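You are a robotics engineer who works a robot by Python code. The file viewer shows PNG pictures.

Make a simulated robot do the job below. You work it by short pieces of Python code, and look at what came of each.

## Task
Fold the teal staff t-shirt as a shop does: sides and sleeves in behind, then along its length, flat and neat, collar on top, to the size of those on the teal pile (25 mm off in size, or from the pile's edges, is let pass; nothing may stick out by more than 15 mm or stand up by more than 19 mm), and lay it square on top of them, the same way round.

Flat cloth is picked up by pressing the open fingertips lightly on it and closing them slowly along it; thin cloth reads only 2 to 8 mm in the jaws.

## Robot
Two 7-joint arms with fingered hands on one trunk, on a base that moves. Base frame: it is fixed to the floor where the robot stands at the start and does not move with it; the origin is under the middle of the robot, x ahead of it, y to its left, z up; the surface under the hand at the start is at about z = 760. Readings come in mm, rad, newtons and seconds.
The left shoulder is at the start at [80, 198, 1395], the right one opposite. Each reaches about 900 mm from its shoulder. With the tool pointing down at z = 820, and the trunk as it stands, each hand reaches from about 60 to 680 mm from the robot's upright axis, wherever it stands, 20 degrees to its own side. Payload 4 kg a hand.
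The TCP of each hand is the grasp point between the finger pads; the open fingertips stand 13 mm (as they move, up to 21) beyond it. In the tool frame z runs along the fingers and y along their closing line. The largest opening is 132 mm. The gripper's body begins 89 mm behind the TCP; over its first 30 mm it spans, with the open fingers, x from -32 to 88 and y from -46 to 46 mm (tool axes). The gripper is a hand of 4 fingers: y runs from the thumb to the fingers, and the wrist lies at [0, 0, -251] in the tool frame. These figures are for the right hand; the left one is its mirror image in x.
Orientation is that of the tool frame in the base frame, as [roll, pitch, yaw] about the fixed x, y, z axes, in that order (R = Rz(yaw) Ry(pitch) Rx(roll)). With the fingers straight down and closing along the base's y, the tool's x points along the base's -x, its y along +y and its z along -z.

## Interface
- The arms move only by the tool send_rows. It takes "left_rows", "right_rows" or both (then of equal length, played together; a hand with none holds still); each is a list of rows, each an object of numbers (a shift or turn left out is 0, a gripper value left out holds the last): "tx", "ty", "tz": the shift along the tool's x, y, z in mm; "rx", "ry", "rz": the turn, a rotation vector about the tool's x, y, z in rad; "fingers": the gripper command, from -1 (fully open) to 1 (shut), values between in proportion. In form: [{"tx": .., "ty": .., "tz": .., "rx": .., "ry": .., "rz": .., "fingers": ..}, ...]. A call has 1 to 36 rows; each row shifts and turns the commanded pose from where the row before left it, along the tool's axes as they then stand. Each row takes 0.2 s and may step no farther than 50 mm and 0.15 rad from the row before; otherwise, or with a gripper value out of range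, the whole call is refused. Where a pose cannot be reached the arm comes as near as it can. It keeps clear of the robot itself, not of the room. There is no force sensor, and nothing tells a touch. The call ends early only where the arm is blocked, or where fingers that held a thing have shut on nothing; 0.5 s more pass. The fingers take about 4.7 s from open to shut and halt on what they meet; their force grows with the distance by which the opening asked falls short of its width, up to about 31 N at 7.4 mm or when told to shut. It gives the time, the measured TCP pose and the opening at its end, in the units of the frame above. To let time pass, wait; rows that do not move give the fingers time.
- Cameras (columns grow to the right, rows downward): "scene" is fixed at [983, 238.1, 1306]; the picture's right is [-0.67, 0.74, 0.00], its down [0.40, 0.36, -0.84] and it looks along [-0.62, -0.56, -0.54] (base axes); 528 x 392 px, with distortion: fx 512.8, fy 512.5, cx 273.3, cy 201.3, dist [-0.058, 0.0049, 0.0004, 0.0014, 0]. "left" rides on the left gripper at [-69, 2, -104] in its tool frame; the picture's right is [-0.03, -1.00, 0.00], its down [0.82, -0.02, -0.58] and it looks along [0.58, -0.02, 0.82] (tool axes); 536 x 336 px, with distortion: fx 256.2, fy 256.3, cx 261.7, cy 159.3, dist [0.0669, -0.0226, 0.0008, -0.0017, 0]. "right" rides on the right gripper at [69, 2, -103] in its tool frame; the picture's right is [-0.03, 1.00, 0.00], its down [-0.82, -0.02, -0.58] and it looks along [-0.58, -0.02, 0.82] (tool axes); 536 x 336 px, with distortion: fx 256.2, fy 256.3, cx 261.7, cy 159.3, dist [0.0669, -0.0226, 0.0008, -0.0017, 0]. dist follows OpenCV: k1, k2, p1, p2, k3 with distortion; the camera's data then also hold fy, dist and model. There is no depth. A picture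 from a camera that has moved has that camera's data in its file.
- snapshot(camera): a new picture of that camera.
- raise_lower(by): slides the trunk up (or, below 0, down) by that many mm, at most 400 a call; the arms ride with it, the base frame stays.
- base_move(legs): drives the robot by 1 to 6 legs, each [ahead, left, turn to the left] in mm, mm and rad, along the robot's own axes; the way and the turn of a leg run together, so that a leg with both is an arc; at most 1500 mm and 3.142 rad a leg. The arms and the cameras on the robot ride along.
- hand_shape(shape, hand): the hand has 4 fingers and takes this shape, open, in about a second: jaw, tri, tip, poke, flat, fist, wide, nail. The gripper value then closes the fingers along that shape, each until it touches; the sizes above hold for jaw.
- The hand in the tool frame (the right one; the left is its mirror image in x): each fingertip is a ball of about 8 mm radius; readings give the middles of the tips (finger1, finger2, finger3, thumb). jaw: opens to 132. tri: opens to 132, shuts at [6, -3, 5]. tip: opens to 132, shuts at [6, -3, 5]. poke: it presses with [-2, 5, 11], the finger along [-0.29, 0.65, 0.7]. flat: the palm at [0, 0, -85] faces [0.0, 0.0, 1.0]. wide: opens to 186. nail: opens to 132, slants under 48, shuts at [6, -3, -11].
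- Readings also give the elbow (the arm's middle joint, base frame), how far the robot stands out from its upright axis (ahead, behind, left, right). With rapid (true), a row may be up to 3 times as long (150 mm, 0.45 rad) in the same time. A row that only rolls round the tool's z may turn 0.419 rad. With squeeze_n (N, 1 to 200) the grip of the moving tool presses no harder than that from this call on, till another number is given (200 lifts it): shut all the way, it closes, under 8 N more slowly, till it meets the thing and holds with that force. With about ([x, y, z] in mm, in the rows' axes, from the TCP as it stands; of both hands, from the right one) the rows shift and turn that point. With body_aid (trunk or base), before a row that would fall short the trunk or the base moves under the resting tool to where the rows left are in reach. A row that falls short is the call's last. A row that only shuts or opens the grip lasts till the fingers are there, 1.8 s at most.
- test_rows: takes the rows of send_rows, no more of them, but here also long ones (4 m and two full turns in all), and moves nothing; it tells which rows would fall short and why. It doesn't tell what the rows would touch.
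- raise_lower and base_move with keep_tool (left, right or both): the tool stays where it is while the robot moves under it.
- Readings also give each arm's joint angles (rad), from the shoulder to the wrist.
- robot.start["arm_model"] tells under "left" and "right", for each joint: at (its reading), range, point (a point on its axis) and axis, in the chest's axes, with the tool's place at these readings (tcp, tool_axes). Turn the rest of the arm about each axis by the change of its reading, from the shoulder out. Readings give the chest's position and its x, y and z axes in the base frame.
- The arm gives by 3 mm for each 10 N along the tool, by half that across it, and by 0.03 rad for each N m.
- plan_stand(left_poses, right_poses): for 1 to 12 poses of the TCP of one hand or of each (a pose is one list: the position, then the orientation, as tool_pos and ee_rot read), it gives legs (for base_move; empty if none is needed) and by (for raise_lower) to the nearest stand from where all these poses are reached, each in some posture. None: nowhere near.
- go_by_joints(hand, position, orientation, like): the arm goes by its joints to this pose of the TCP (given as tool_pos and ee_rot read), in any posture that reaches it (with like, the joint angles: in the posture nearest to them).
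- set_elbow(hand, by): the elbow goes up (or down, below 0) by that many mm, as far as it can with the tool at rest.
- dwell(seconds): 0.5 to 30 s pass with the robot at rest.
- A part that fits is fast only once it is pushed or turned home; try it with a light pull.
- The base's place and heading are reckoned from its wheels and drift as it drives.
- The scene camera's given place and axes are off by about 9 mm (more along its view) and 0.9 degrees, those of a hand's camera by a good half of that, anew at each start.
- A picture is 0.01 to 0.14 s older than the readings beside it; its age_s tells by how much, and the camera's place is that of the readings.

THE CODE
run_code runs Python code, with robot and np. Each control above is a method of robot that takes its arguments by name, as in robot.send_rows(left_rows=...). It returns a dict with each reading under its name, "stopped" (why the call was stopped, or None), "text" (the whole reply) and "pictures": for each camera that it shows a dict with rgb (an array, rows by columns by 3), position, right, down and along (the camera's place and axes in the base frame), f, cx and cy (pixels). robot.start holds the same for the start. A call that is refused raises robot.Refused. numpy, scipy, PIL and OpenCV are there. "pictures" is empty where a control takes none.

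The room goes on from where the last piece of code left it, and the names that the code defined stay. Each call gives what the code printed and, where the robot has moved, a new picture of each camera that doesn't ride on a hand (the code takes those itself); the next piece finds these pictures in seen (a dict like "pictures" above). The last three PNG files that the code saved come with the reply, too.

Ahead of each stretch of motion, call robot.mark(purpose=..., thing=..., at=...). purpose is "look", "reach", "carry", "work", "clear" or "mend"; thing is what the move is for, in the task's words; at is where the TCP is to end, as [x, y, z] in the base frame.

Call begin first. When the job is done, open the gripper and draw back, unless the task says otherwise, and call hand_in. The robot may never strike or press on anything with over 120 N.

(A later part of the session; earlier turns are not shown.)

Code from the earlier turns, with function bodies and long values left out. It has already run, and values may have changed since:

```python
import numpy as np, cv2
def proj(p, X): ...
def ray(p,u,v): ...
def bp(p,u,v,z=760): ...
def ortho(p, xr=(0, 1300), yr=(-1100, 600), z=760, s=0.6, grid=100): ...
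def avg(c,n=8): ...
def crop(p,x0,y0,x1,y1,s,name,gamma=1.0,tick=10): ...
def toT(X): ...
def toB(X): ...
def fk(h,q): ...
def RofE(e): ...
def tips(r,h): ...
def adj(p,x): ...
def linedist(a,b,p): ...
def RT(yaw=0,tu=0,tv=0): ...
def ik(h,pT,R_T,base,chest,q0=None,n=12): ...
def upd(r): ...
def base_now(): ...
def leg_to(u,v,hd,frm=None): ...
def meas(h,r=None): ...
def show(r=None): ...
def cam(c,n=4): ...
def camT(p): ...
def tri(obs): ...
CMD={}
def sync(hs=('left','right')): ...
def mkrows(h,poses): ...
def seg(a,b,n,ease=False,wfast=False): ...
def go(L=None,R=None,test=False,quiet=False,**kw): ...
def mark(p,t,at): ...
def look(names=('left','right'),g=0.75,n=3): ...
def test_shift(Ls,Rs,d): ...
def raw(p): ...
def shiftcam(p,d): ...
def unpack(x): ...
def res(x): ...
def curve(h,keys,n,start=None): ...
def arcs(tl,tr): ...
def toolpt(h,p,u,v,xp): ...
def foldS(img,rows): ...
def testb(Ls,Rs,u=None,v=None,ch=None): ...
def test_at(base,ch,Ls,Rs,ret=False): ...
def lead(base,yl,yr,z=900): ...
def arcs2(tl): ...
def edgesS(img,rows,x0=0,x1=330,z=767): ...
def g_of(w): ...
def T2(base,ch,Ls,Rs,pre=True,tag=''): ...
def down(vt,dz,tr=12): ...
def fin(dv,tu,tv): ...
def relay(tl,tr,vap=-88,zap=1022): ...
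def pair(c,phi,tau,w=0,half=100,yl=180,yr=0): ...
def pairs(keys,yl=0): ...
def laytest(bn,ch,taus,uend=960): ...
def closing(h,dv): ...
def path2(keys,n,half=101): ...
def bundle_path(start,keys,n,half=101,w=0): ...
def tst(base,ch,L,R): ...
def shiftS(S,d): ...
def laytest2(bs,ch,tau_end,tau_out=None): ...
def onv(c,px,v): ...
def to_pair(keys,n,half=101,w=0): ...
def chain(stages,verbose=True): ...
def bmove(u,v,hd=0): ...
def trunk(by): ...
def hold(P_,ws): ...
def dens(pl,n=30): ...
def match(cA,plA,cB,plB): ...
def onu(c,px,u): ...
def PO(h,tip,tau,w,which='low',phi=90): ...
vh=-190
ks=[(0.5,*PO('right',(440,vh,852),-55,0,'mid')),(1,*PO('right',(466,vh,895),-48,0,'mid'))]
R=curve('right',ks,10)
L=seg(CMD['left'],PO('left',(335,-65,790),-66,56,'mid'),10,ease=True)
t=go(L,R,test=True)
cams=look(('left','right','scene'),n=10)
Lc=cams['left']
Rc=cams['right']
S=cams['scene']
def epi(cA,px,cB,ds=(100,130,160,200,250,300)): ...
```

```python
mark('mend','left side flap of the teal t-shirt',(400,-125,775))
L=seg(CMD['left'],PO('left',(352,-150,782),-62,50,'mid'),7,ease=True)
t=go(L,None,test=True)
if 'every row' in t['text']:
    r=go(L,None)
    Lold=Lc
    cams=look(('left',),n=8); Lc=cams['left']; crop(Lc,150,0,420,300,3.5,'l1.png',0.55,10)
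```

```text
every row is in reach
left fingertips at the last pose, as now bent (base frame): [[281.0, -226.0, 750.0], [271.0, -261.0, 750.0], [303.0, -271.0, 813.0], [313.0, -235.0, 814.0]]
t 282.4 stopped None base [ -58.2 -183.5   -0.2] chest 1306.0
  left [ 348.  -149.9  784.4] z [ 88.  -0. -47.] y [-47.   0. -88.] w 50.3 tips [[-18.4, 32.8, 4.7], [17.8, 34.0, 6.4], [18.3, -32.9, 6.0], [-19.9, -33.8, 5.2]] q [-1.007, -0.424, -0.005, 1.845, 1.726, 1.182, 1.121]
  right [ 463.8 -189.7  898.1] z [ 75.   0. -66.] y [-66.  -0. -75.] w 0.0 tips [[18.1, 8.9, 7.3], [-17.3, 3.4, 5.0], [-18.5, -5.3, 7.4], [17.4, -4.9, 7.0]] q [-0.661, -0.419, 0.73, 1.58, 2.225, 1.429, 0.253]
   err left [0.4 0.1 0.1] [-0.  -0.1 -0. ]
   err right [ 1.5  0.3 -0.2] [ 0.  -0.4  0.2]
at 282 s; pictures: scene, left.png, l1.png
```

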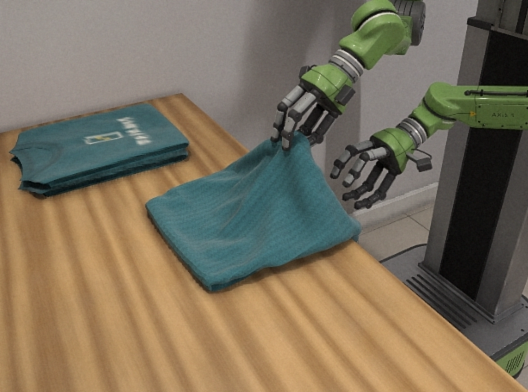

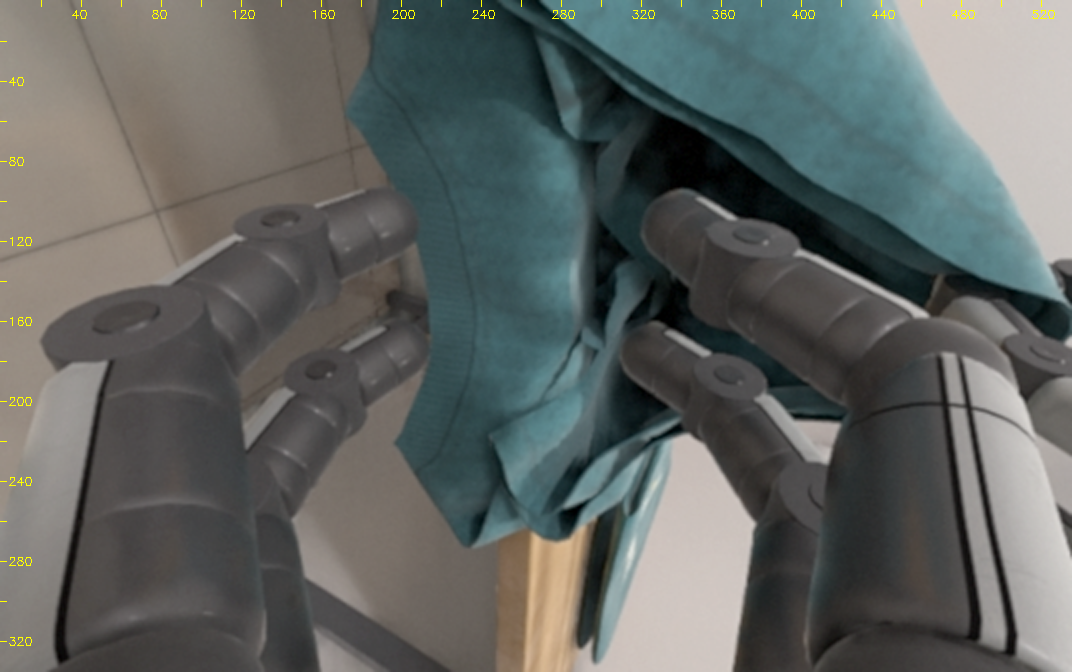

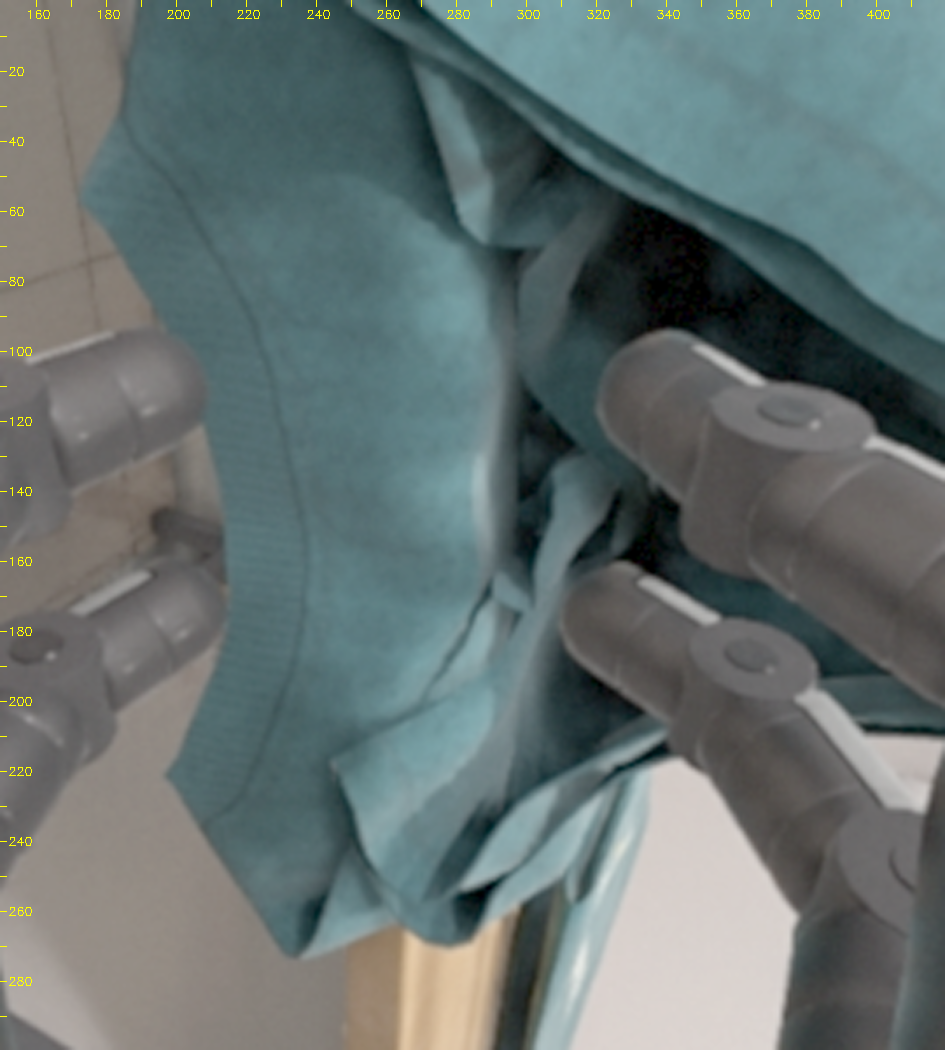

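```python
for nm,a,b_ in (('tip',(273,160),(287,69)),('edge',(258,139),(268,15)),('kink',(273,152),(288,52)),('flapR',(243,258),(245,218)),('bumpR',(290,190),(308,135)),('d1',(283,175),(299,102)),('top',(293,155),(325,57)),('neckL',(188,149),(173,54)),('r1',(278,213),(292,163))):
    X,e=tri([(Lold,a),(Lc,b_)]); print(nm,X.round(),e)
crop(Lc,240,0,380,130,7,'l1.png',0.45,10)
crop(Lold,225,110,335,210,9,'l2.png',0.45,10)
```

```text
tip [ 411. -130.  766.] [0.2, 0.2]
edge [392. -99. 761.] [0.4, 0.4]
kink [ 408. -119.  767.] [0.1, 0.1]
flapR [ 387. -255.  747.] [0.2, 0.2]
bumpR [ 451. -195.  775.] [0.1, 0.1]
d1 [ 426. -156.  772.] [0.5, 0.5]
top [ 414. -120.  786.] [2.3, 2.3]
neckL [ 389. -127.  692.] [0.2, 0.2]
r1 [ 429. -213.  770.] [0.2, 0.2]
at 282 s; pictures: l1.png, l2.png
```

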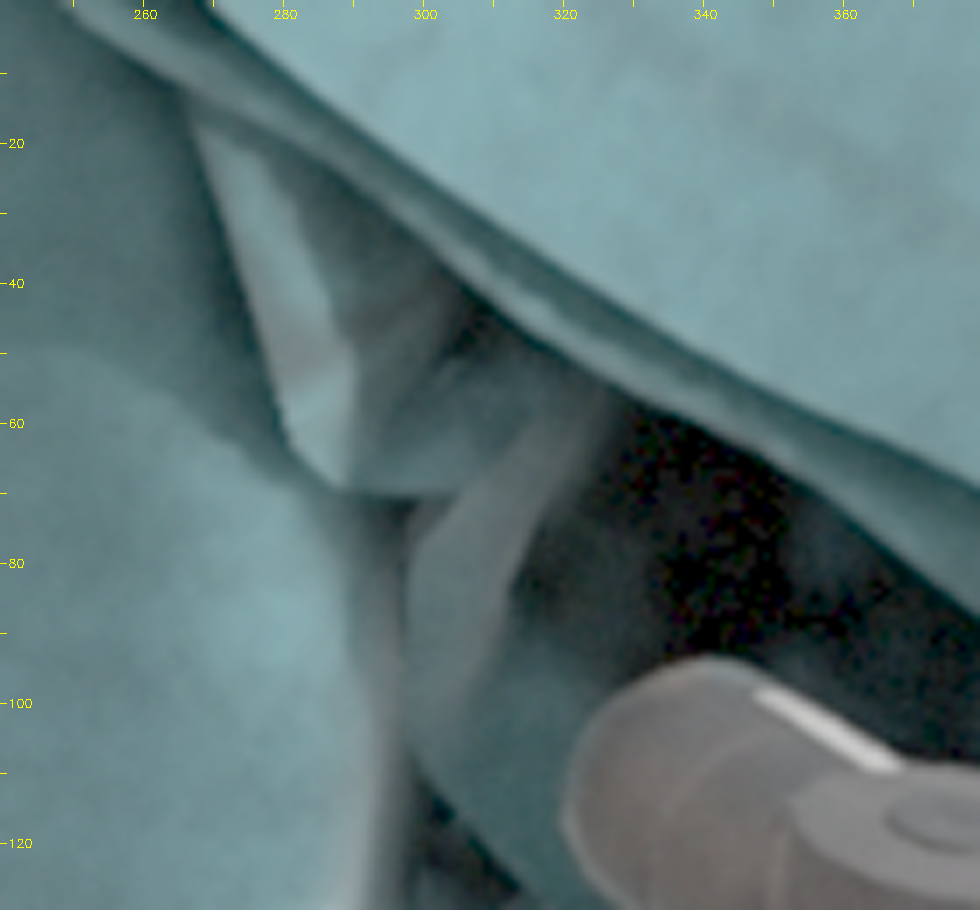

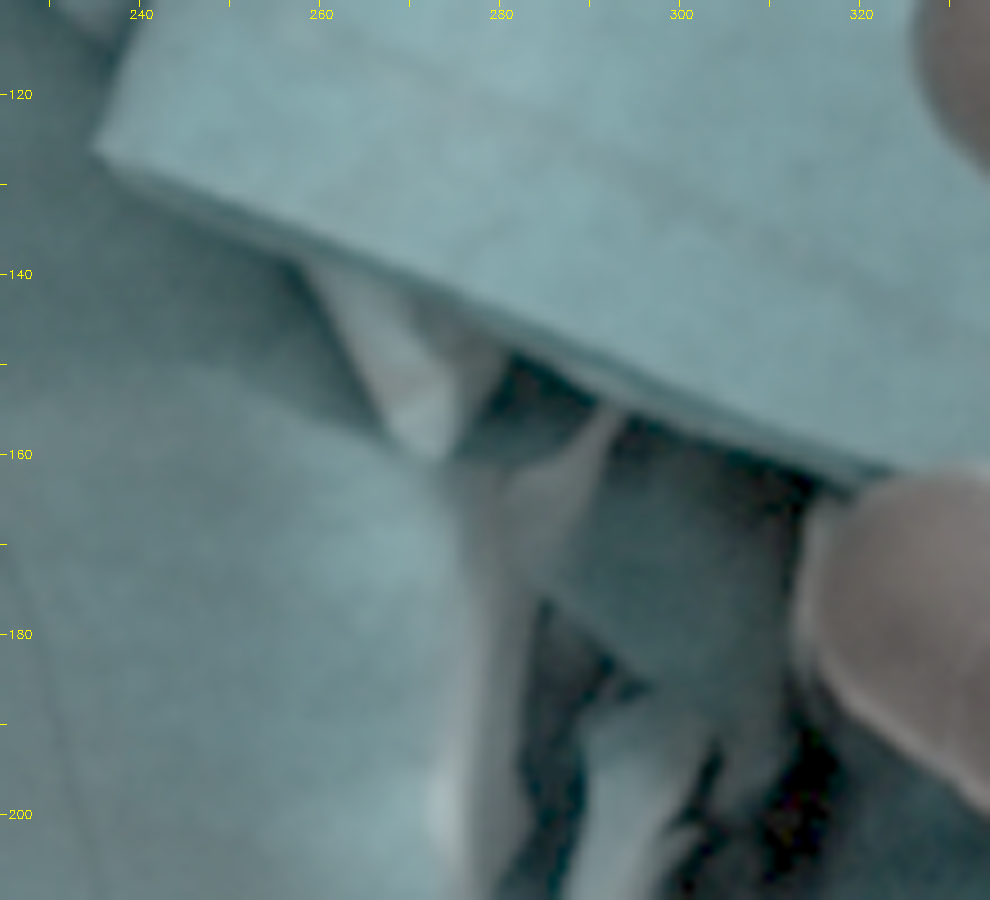

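```python
R=seg(CMD['right'],PO('right',(456,-135,888),-50,0,'mid'),6,ease=True)
t=go(None,R,test=True)
if 'every row' in t['text']:
    r=go(None,R)
    cams=look(('left','right','scene'),n=6); Lc=cams['left']; crop(Lc,150,0,420,300,3.5,'left.png',0.55,10)
```

```text
every row is in reach
right fingertips at the last pose, as now bent (base frame): [[387.0, -281.0, 881.0], [399.0, -247.0, 885.0], [406.0, -249.0, 891.0], [396.0, -284.0, 891.0]]
t 284.6 stopped None base [ -58.2 -183.5   -0.2] chest 1306.0
  left [ 347.8 -149.8  784. ] z [ 88.  -0. -47.] y [-47.   0. -88.] w 50.3 tips [[-18.4, 32.8, 4.7], [17.8, 34.0, 6.4], [18.3, -32.9, 6.0], [-19.9, -33.8, 5.2]] q [-1.007, -0.424, -0.005, 1.843, 1.724, 1.182, 1.122]
  right [ 452.6 -135.2  891. ] z [ 76.   0. -65.] y [-65.  -0. -76.] w 0.0 tips [[18.1, 8.9, 7.3], [-17.3, 3.4, 5.0], [-18.5, -5.3, 7.4], [17.4, -4.9, 7.0]] q [-0.813, -0.325, 0.691, 1.489, 2.098, 1.464, 0.4]
   err left [ 0.2  0.2 -0.3] [-0.  -0.1 -0. ]
   err right [ 0.4 -0.2 -0.2] [0.1 0.2 0.2]
at 285 s; pictures: scene, right.png, scene.png, left.png
```

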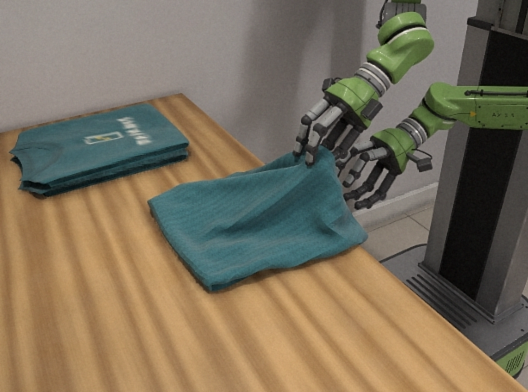

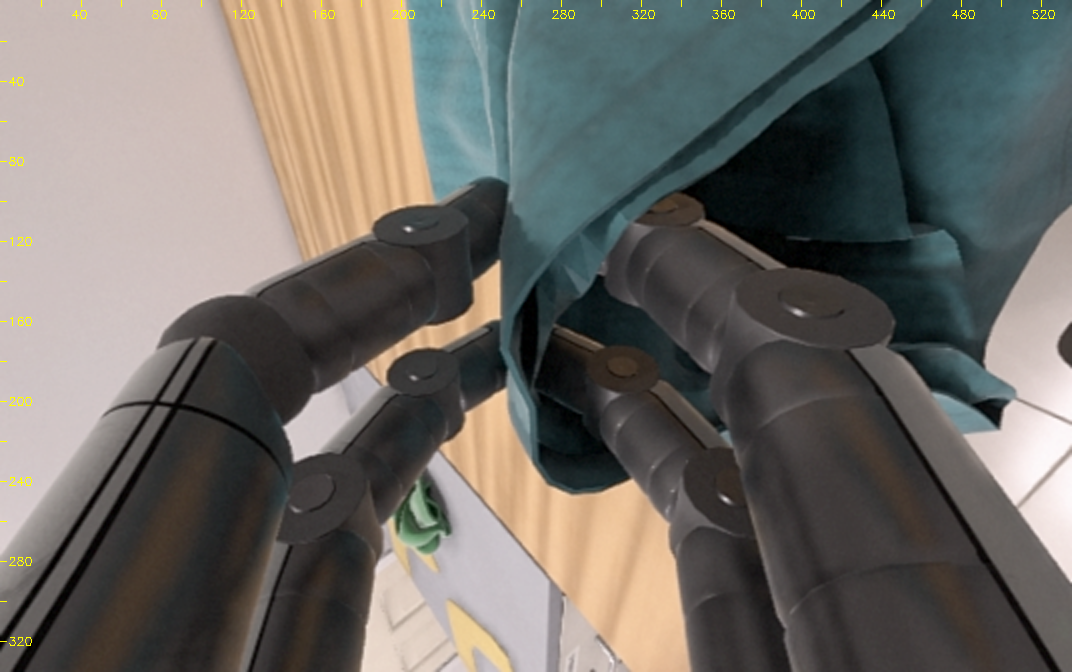

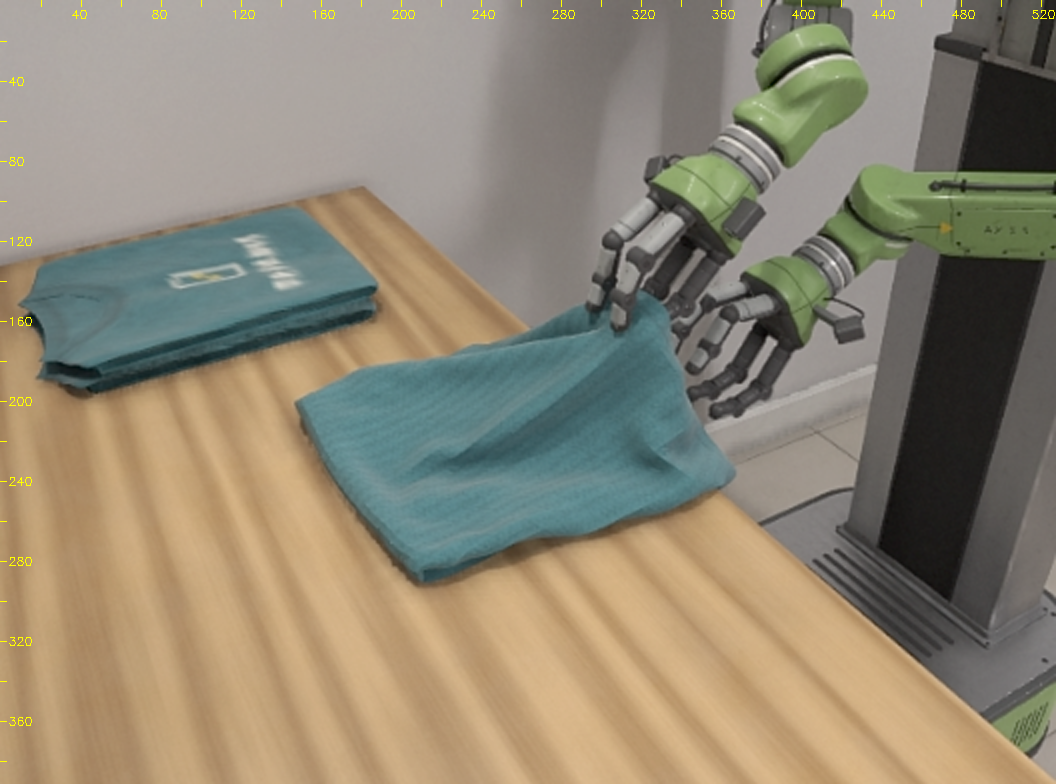

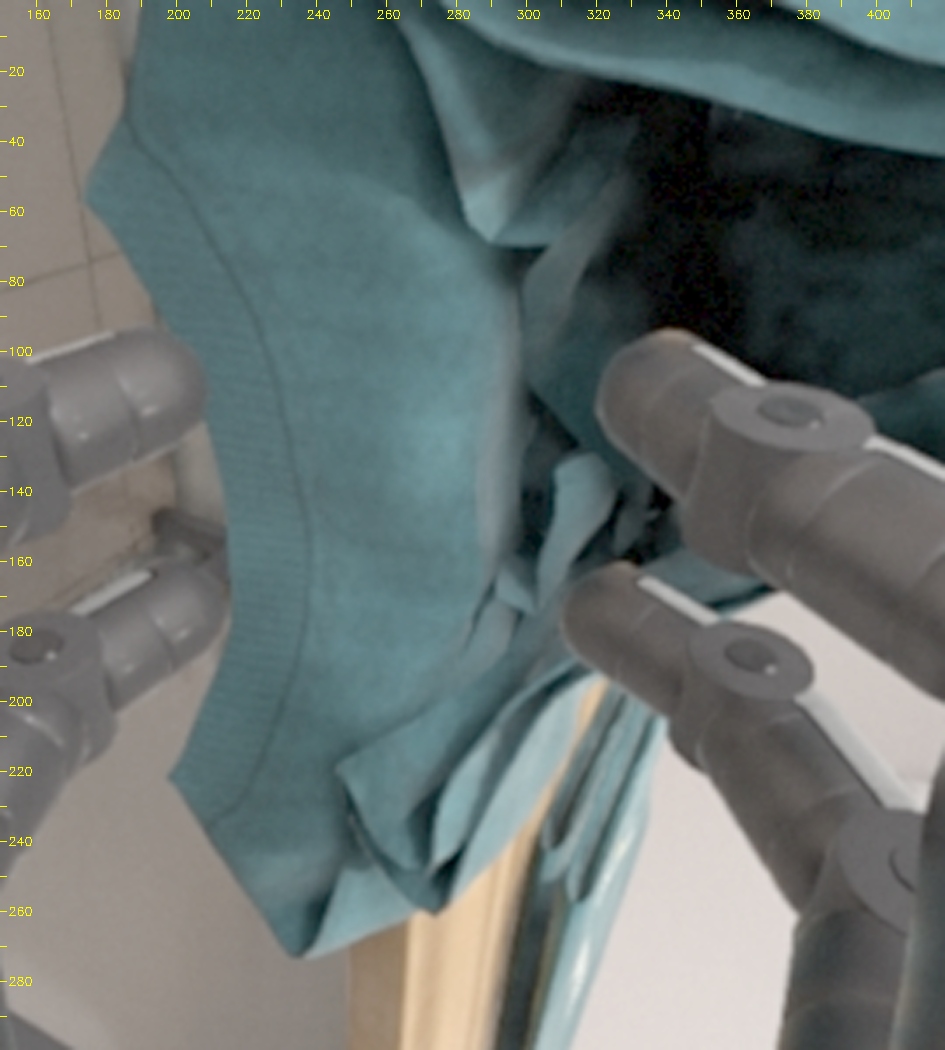

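```python
Rc=cams['right'];S=cams['scene']
crop(Rc,370,60,536,240,6,'r1.png',0.5,10); crop(Lc,240,0,380,130,7,'l1.png',0.45,10)
print('corner',tri([(Lc,(289,68)),(Rc,(472,114))]))
for x in match(Lc,[(282,58),(278,40),(273,25),(265,8)],Rc,[(472,114),(478,125),(480,150),(484,172),(495,185),(507,195)]): print(x)
for x in match(Lc,[(295,70),(305,70)],Rc,[(472,114),(453,119),(420,120),(395,119)]): print(x)
print('hemL',tri([(Rc,(499,213)),(S,(367,234))]))
print([tuple(int(x) for x in bp(Rc,*p,770)) for p in ((453,119),(395,119),(445,70),(435,35))])
```

```text
corner (array([ 406. , -127.5,  769. ]), [0.2, 0.2])
((402, -121, 766), 0.1)
((397, -111, 765), 0.0)
((394, -104, 763), 0.1)
((391, -96, 759), 0.1)
((407, -128, 773), 0.0)
((409, -128, 778), 0.0)
hemL (array([367.5, -54.9, 745.9]), [3.1, 3.1])
[(413, -122, 770), (445, -110, 770), (427, -148, 770), (439, -166, 770)]
at 285 s; pictures: r1.png, l1.png
```

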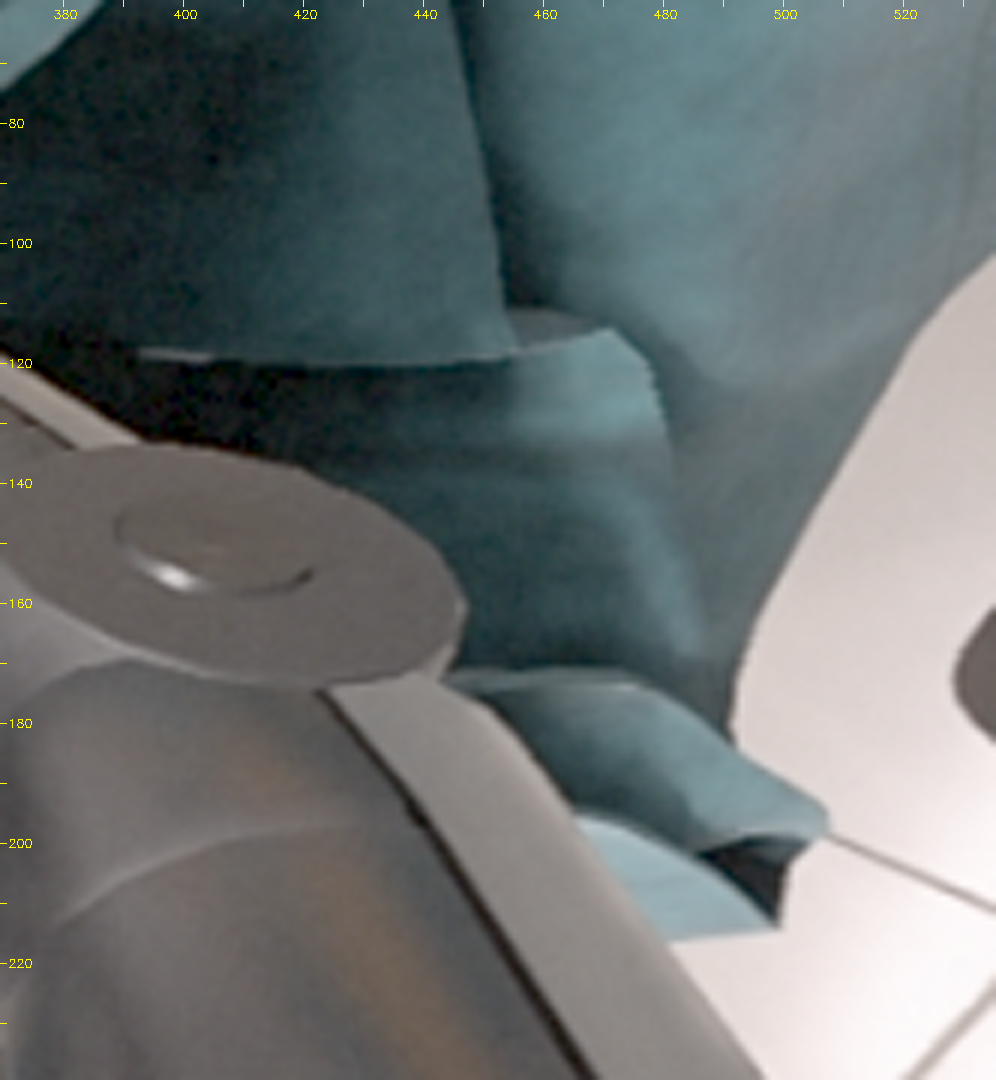

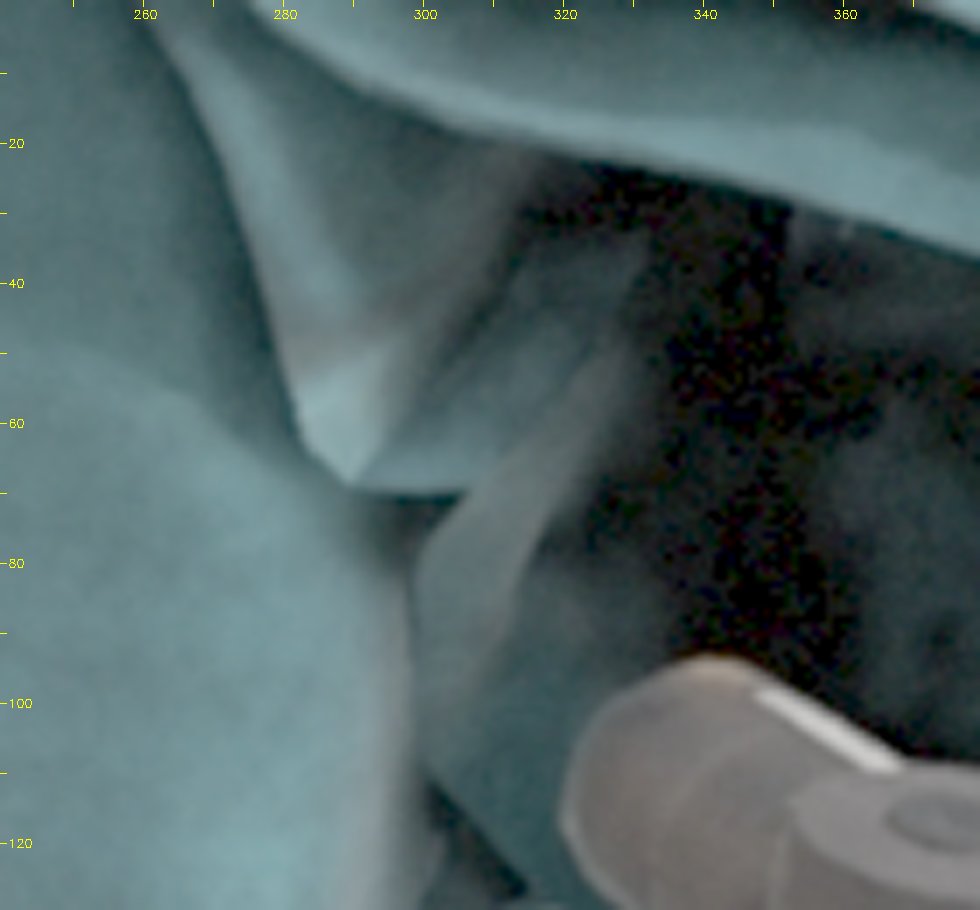

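```python
for x in match(Lc,[(277,2),(290,12),(305,18),(330,27),(355,33),(378,38),(420,43)],Rc,[(507,195),(490,183),(475,173),(460,171),(445,172),(400,175),(300,185)]): print(x)
for x in match(Lc,[(297,52),(305,38),(315,22)],Rc,[(472,114),(453,119),(420,120),(395,119),(360,117)]): print('free edge',x)
crop(Lc,0,0,536,336,2,'left.png',0.6,20)
```

```text
((373, -91, 775), 0.6)
((373, -94, 781), 0.4)
((391, -99, 781), 0.0)
((397, -102, 792), 0.0)
((402, -105, 804), 0.1)
((406, -107, 814), 0.1)
((417, -109, 833), 0.2)
free edge ((417, -120, 769), 0.1)
free edge ((431, -115, 769), 0.0)
free edge ((451, -108, 767), 0.1)
at 285 s; pictures: left.png
```

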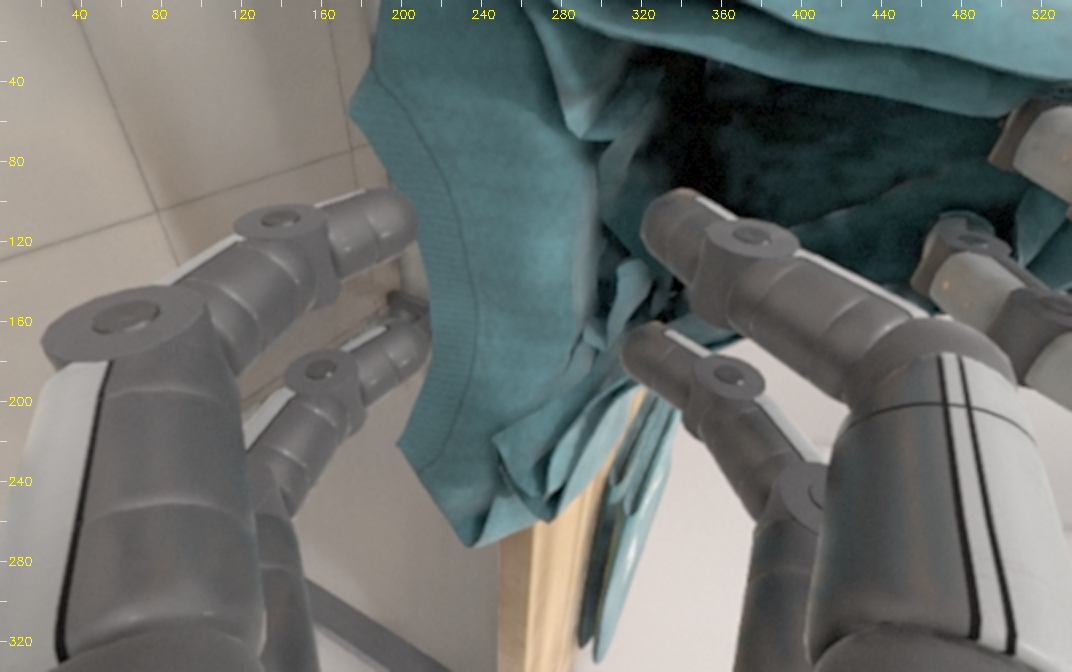

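```python
ks=[(0.25,*PO('left',(368,-148,744),-56,36)),(0.45,*PO('left',(388,-144,747),-55,36)),(0.6,*PO('left',(392,-128,749),-55,36)),(0.72,*PO('left',(396,-127,757),-55,36)),(0.86,*PO('left',(400,-127,770),-55,36)),(1,*PO('left',(408,-128,779),-55,36))]
L=curve('left',ks,16)
t=go(L,None,test=True)
if 'every row' in t['text']:
    r=go(L,None)
    cams=look(('left','right'),n=5,g=0.6)
```

```text
every row is in reach
left fingertips at the last pose, as now bent (base frame): [[353.0, -225.0, 773.0], [343.0, -260.0, 772.0], [380.0, -271.0, 827.0], [390.0, -236.0, 828.0]]
t 288.4 stopped None base [ -58.2 -183.5   -0.2] chest 1306.0
  left [ 419.2 -127.7  802.7] z [ 82.   0. -57.] y [-57.  -0. -82.] w 36.7 tips [[-18.1, 26.6, 4.5], [17.4, 25.9, 4.7], [17.9, -26.6, 5.2], [-18.6, -25.5, 4.9]] q [-0.634, -0.372, 0.093, 1.864, 2.166, 1.005, 0.641]
  right [ 453.1 -135.3  891.6] z [ 76.   0. -65.] y [-65.  -0. -76.] w 0.0 tips [[18.1, 8.9, 7.3], [-17.3, 3.4, 5.0], [-18.5, -5.3, 7.4], [17.8, -7.4, 6.9]] q [-0.813, -0.323, 0.691, 1.489, 2.098, 1.466, 0.398]
   err left [ 0.4  0.3 -0.5] [ 0.  -0.3  0.1]
   err right [ 1.  -0.3  0.4] [0.1 0.2 0.2]
at 289 s; pictures: scene, left.png, right.png
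```

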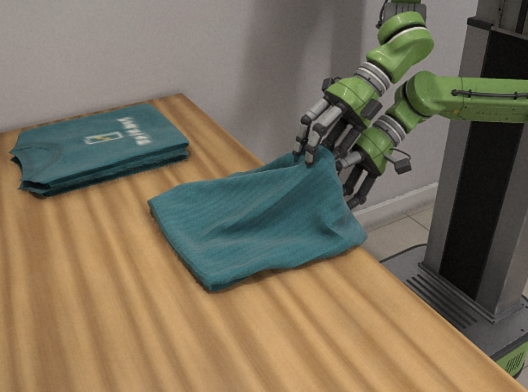

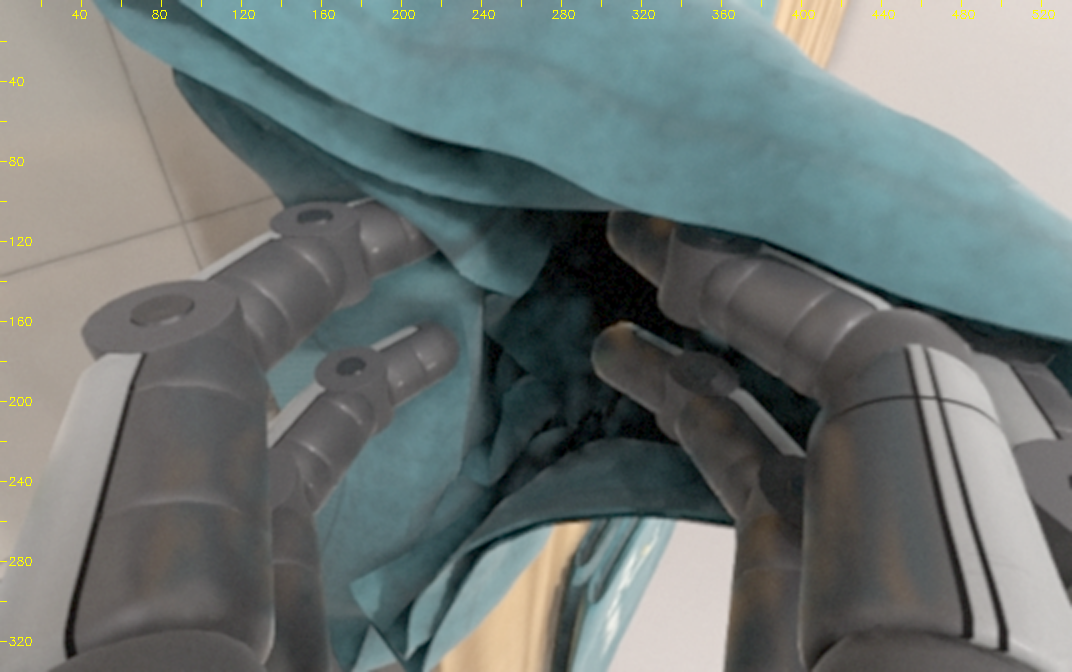

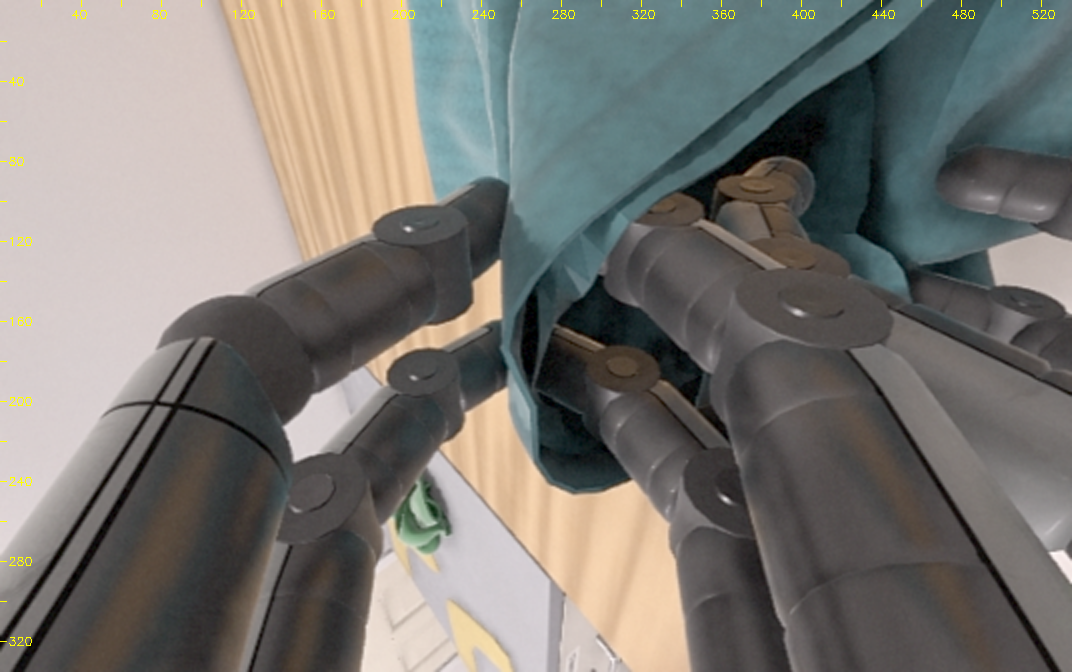

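```python
ks=[(0.5,*PO('left',(416,-126,780),-55,36)),(1,*PO('left',(424,-125,781),-55,36))]
L=curve('left',ks,4)
r=go(L,None)
cams=look(('left','right'),n=6,g=0.6); crop(cams['left'],130,50,360,230,4.5,'l1.png',0.5,10)
```

```text
t 289.9 stopped None base [ -58.2 -183.5   -0.2] chest 1306.0
  left [ 434.5 -124.1  803.4] z [ 82.  -0. -57.] y [-57.  -0. -82.] w 36.4 tips [[-18.1, 26.6, 4.5], [17.4, 25.9, 4.7], [18.3, -24.7, 5.8], [-18.6, -25.5, 4.9]] q [-0.581, -0.346, 0.099, 1.84, 2.222, 0.976, 0.588]
  right [ 453.9 -135.9  893.1] z [ 76.   0. -64.] y [-64.  -0. -76.] w 0.0 tips [[18.1, 8.9, 7.3], [-17.3, 3.4, 5.0], [-18.5, -5.3, 7.4], [17.8, -7.4, 6.9]] q [-0.81, -0.325, 0.693, 1.491, 2.1, 1.466, 0.393]
   err left [-0.4  0.9 -1.8] [-0.2 -0.2  0.1]
   err right [ 1.8 -0.9  1.9] [0.1 0.1 0.2]
at 291 s; pictures: scene, left.png, right.png, l1.png
```

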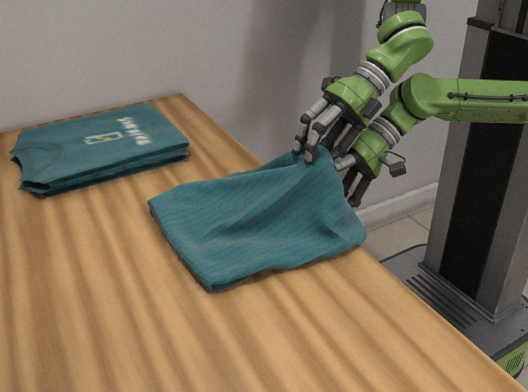

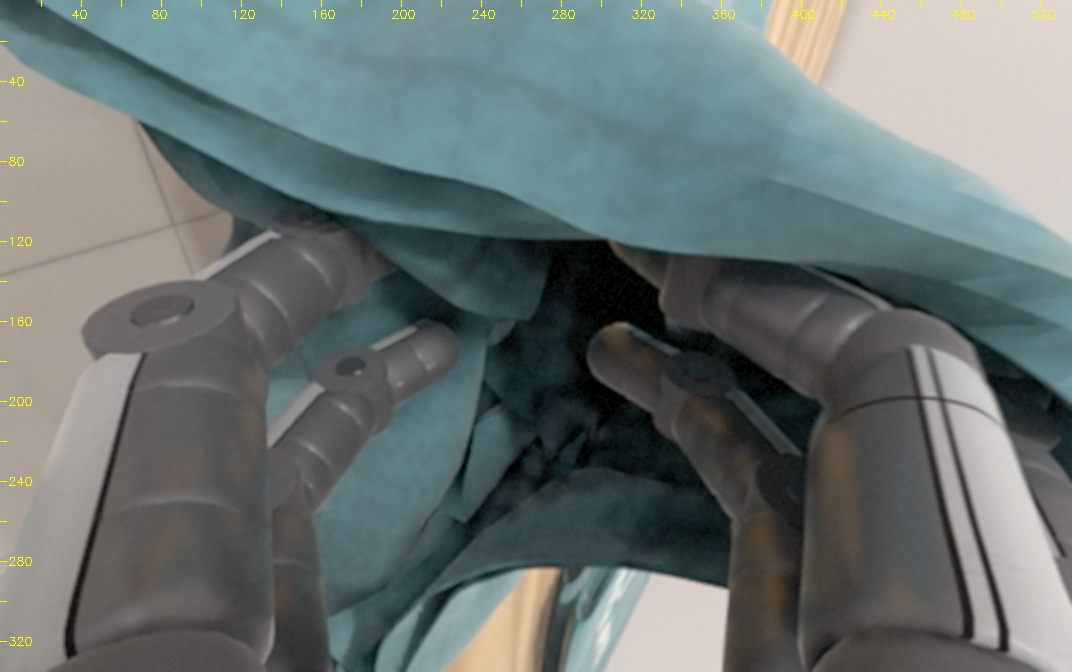

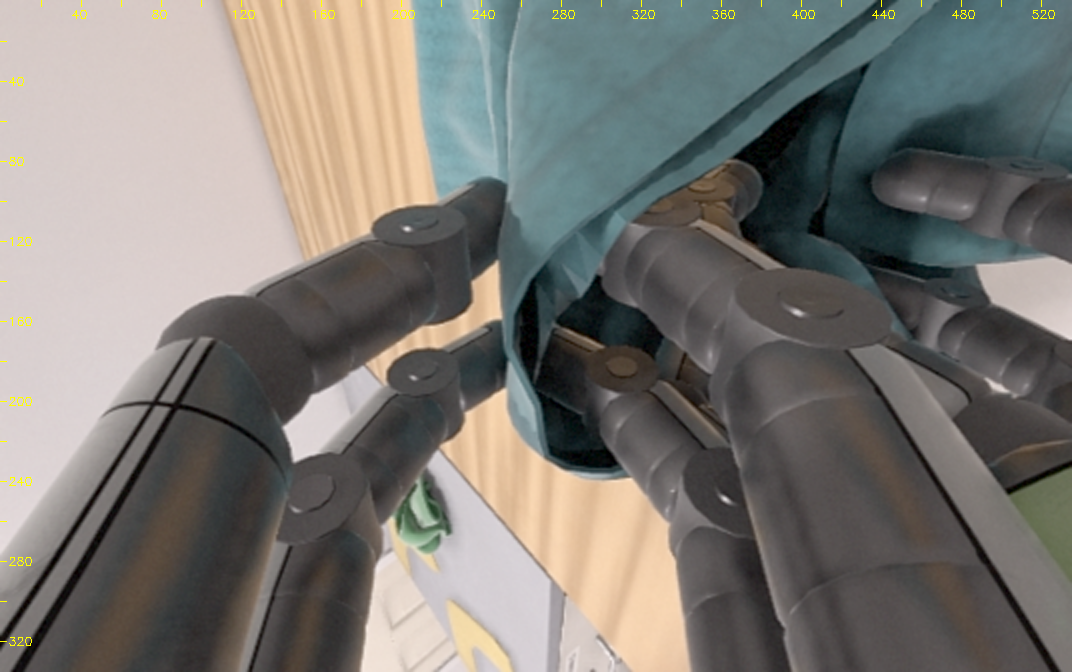

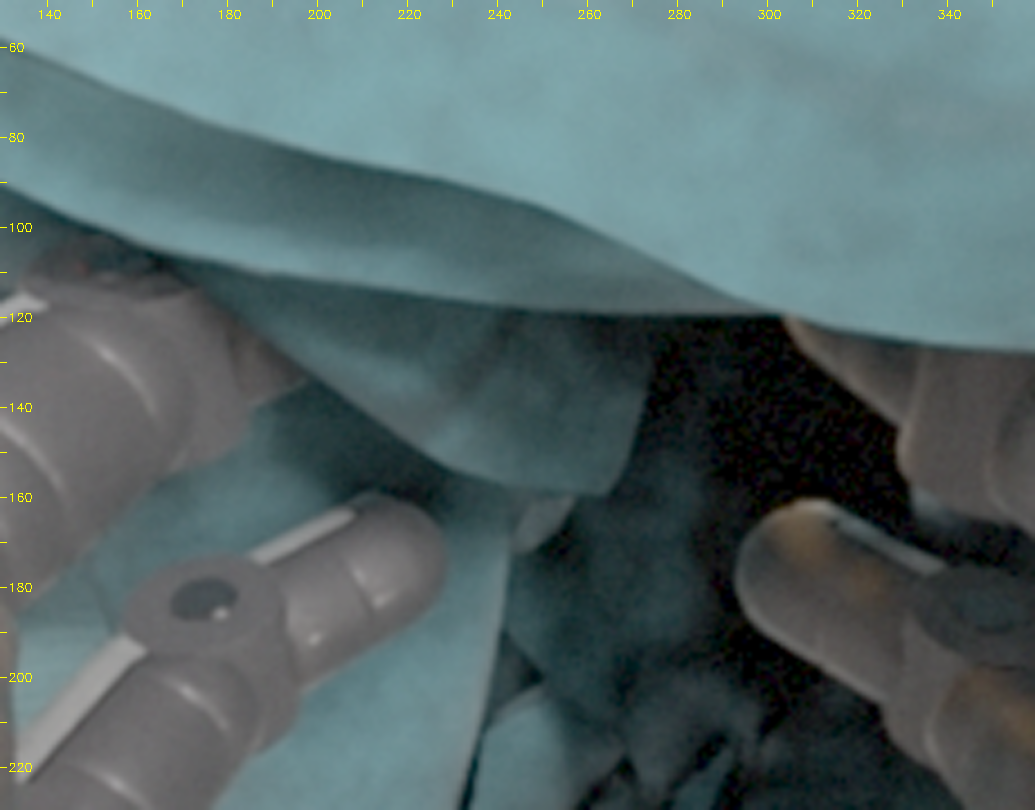

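```python
L=curve('left',[(0.4,*PO('left',(425,-125,781),-55,24)),(1,*PO('left',(425,-125,783),-55,0))],9); L+=[L[-1]]
p,Rm,w=CMD['right']; R=seg(CMD['right'],(p+np.array([4,0,10]),Rm,w),2); R+=[R[-1]]*8
r=go(L,R)
cams=look(('left','right'),n=6,g=0.6); crop(cams['left'],130,50,360,230,4.5,'l1.png',0.5,10)
```

```text
t 293.0 stopped None base [ -58.2 -183.5   -0.2] chest 1306.0
  left [ 426.3 -124.9  792.2] z [ 82.   0. -57.] y [-57.  -0. -82.] w 11.6 tips [[-17.6, 6.3, 1.6], [17.9, 4.5, 1.1], [18.3, -5.0, 2.0], [-18.0, -9.0, 1.8]] q [-0.604, -0.351, 0.084, 1.824, 2.19, 0.963, 0.641]
  right [ 456.8 -135.8  900.5] z [ 76.   0. -65.] y [-65.  -0. -76.] w 0.0 tips [[18.1, 8.9, 7.3], [-17.3, 3.4, 5.0], [-18.5, -5.3, 7.4], [17.6, -6.4, 6.6]] q [-0.805, -0.319, 0.707, 1.492, 2.101, 1.484, 0.37]
   err left [ 0.8  0.1 -0.2] [-0.   0.   0.1]
   err right [ 0.7 -0.8 -0.7] [0.1 0.2 0.2]
at 293 s; pictures: scene, left.png, right.png, l1.png
```

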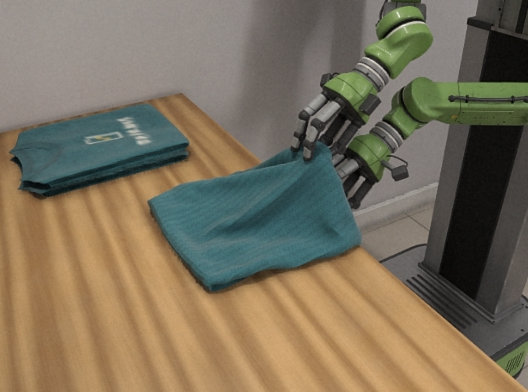

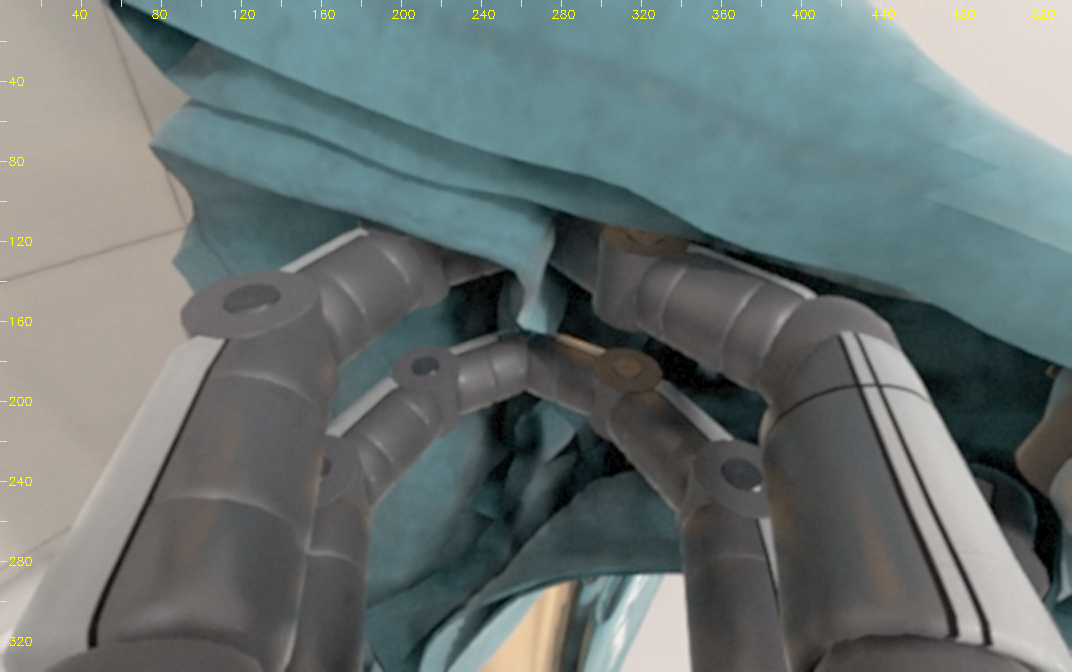

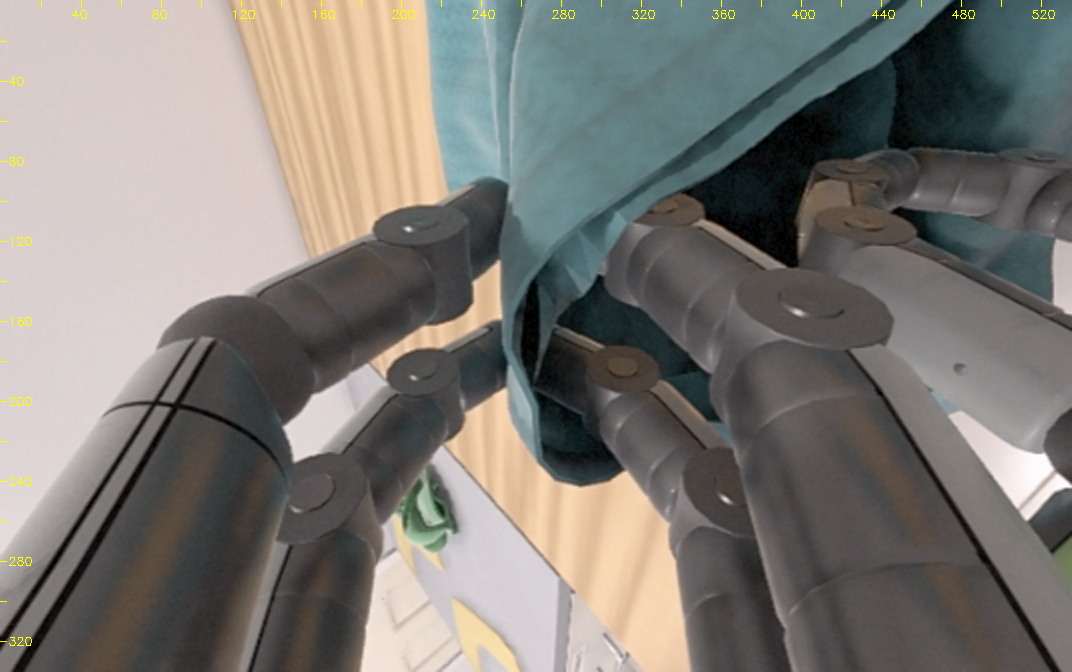

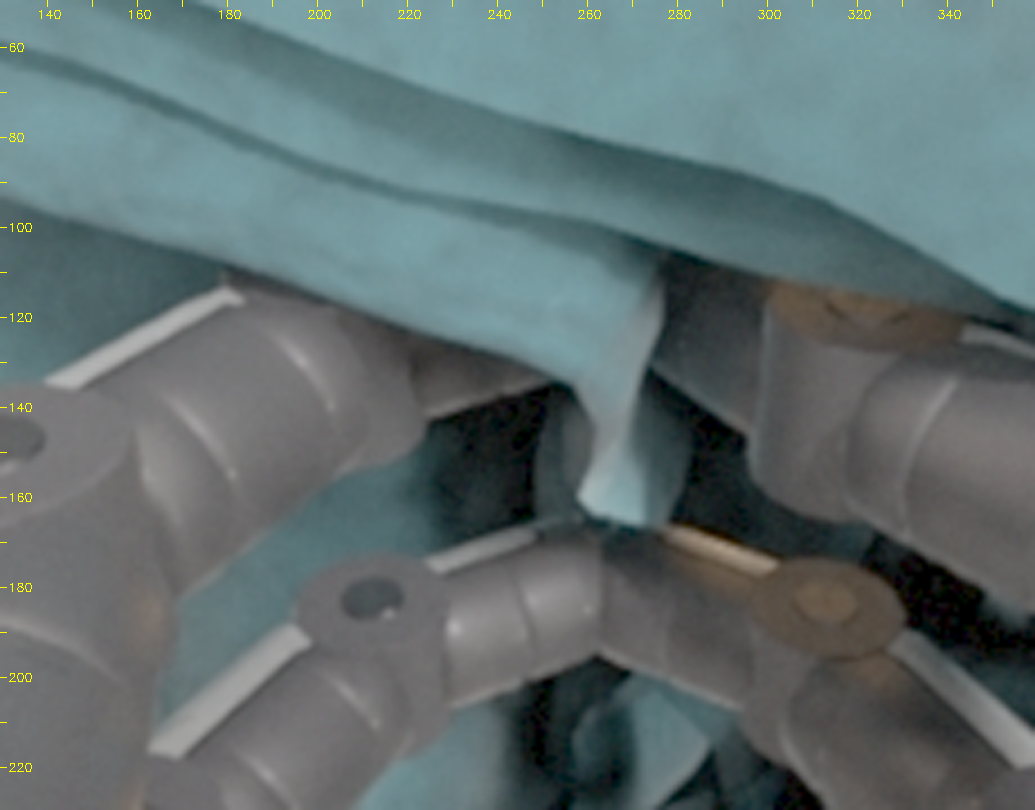

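```python
mark('mend','left side flap of the teal t-shirt: draw it in to the middle',(428,-206,795))
L=curve('left',[(0.3,*PO('left',(426,-145,788),-57,0)),(1,*PO('left',(428,-206,786),-60,0))],12)
R=seg(CMD['right'],PO('right',(456,-186,893),-50,0,'mid'),12,ease=True)
t=go(L,R,test=True)
if 'every row' in t['text']:
    r=go(L,R)
    cams=look(('left','right','scene'),n=4,g=0.6)
```

```text
every row is in reach
left fingertips at the last pose, as now bent (base frame): [[352.0, -307.0, 789.0], [341.0, -341.0, 791.0], [345.0, -342.0, 799.0], [359.0, -309.0, 802.0]]
right fingertips at the last pose, as now bent (base frame): [[372.0, -330.0, 886.0], [384.0, -296.0, 890.0], [391.0, -298.0, 896.0], [380.0, -332.0, 896.0]]
t 296.0 stopped None base [ -58.2 -183.5   -0.2] chest 1306.1
  left [ 428.8 -206.4  795.1] z [ 87.   1. -50.] y [-50.   0. -87.] w 11.6 tips [[-17.6, 6.3, 1.6], [17.9, 4.5, 1.1], [18.3, -5.0, 2.0], [-18.0, -9.0, 1.8]] q [-0.859, -0.188, 0.061, 1.658, 1.892, 1.117, 0.906]
  right [ 453.3 -186.5  896.8] z [ 77.   0. -64.] y [-64.  -0. -77.] w 0.0 tips [[18.1, 8.9, 7.3], [-17.3, 3.4, 5.0], [-18.5, -5.3, 7.4], [18.0, -6.2, 6.7]] q [-0.702, -0.445, 0.71, 1.609, 2.183, 1.405, 0.314]
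   err left [ 1.1 -0.4 -0.3] [0.2 0.1 0.2]
   err right [ 1.1 -0.5  0.6] [ 0.  -0.1  0.2]
at 297 s; pictures: scene, left.png, right.png, scene.png
```

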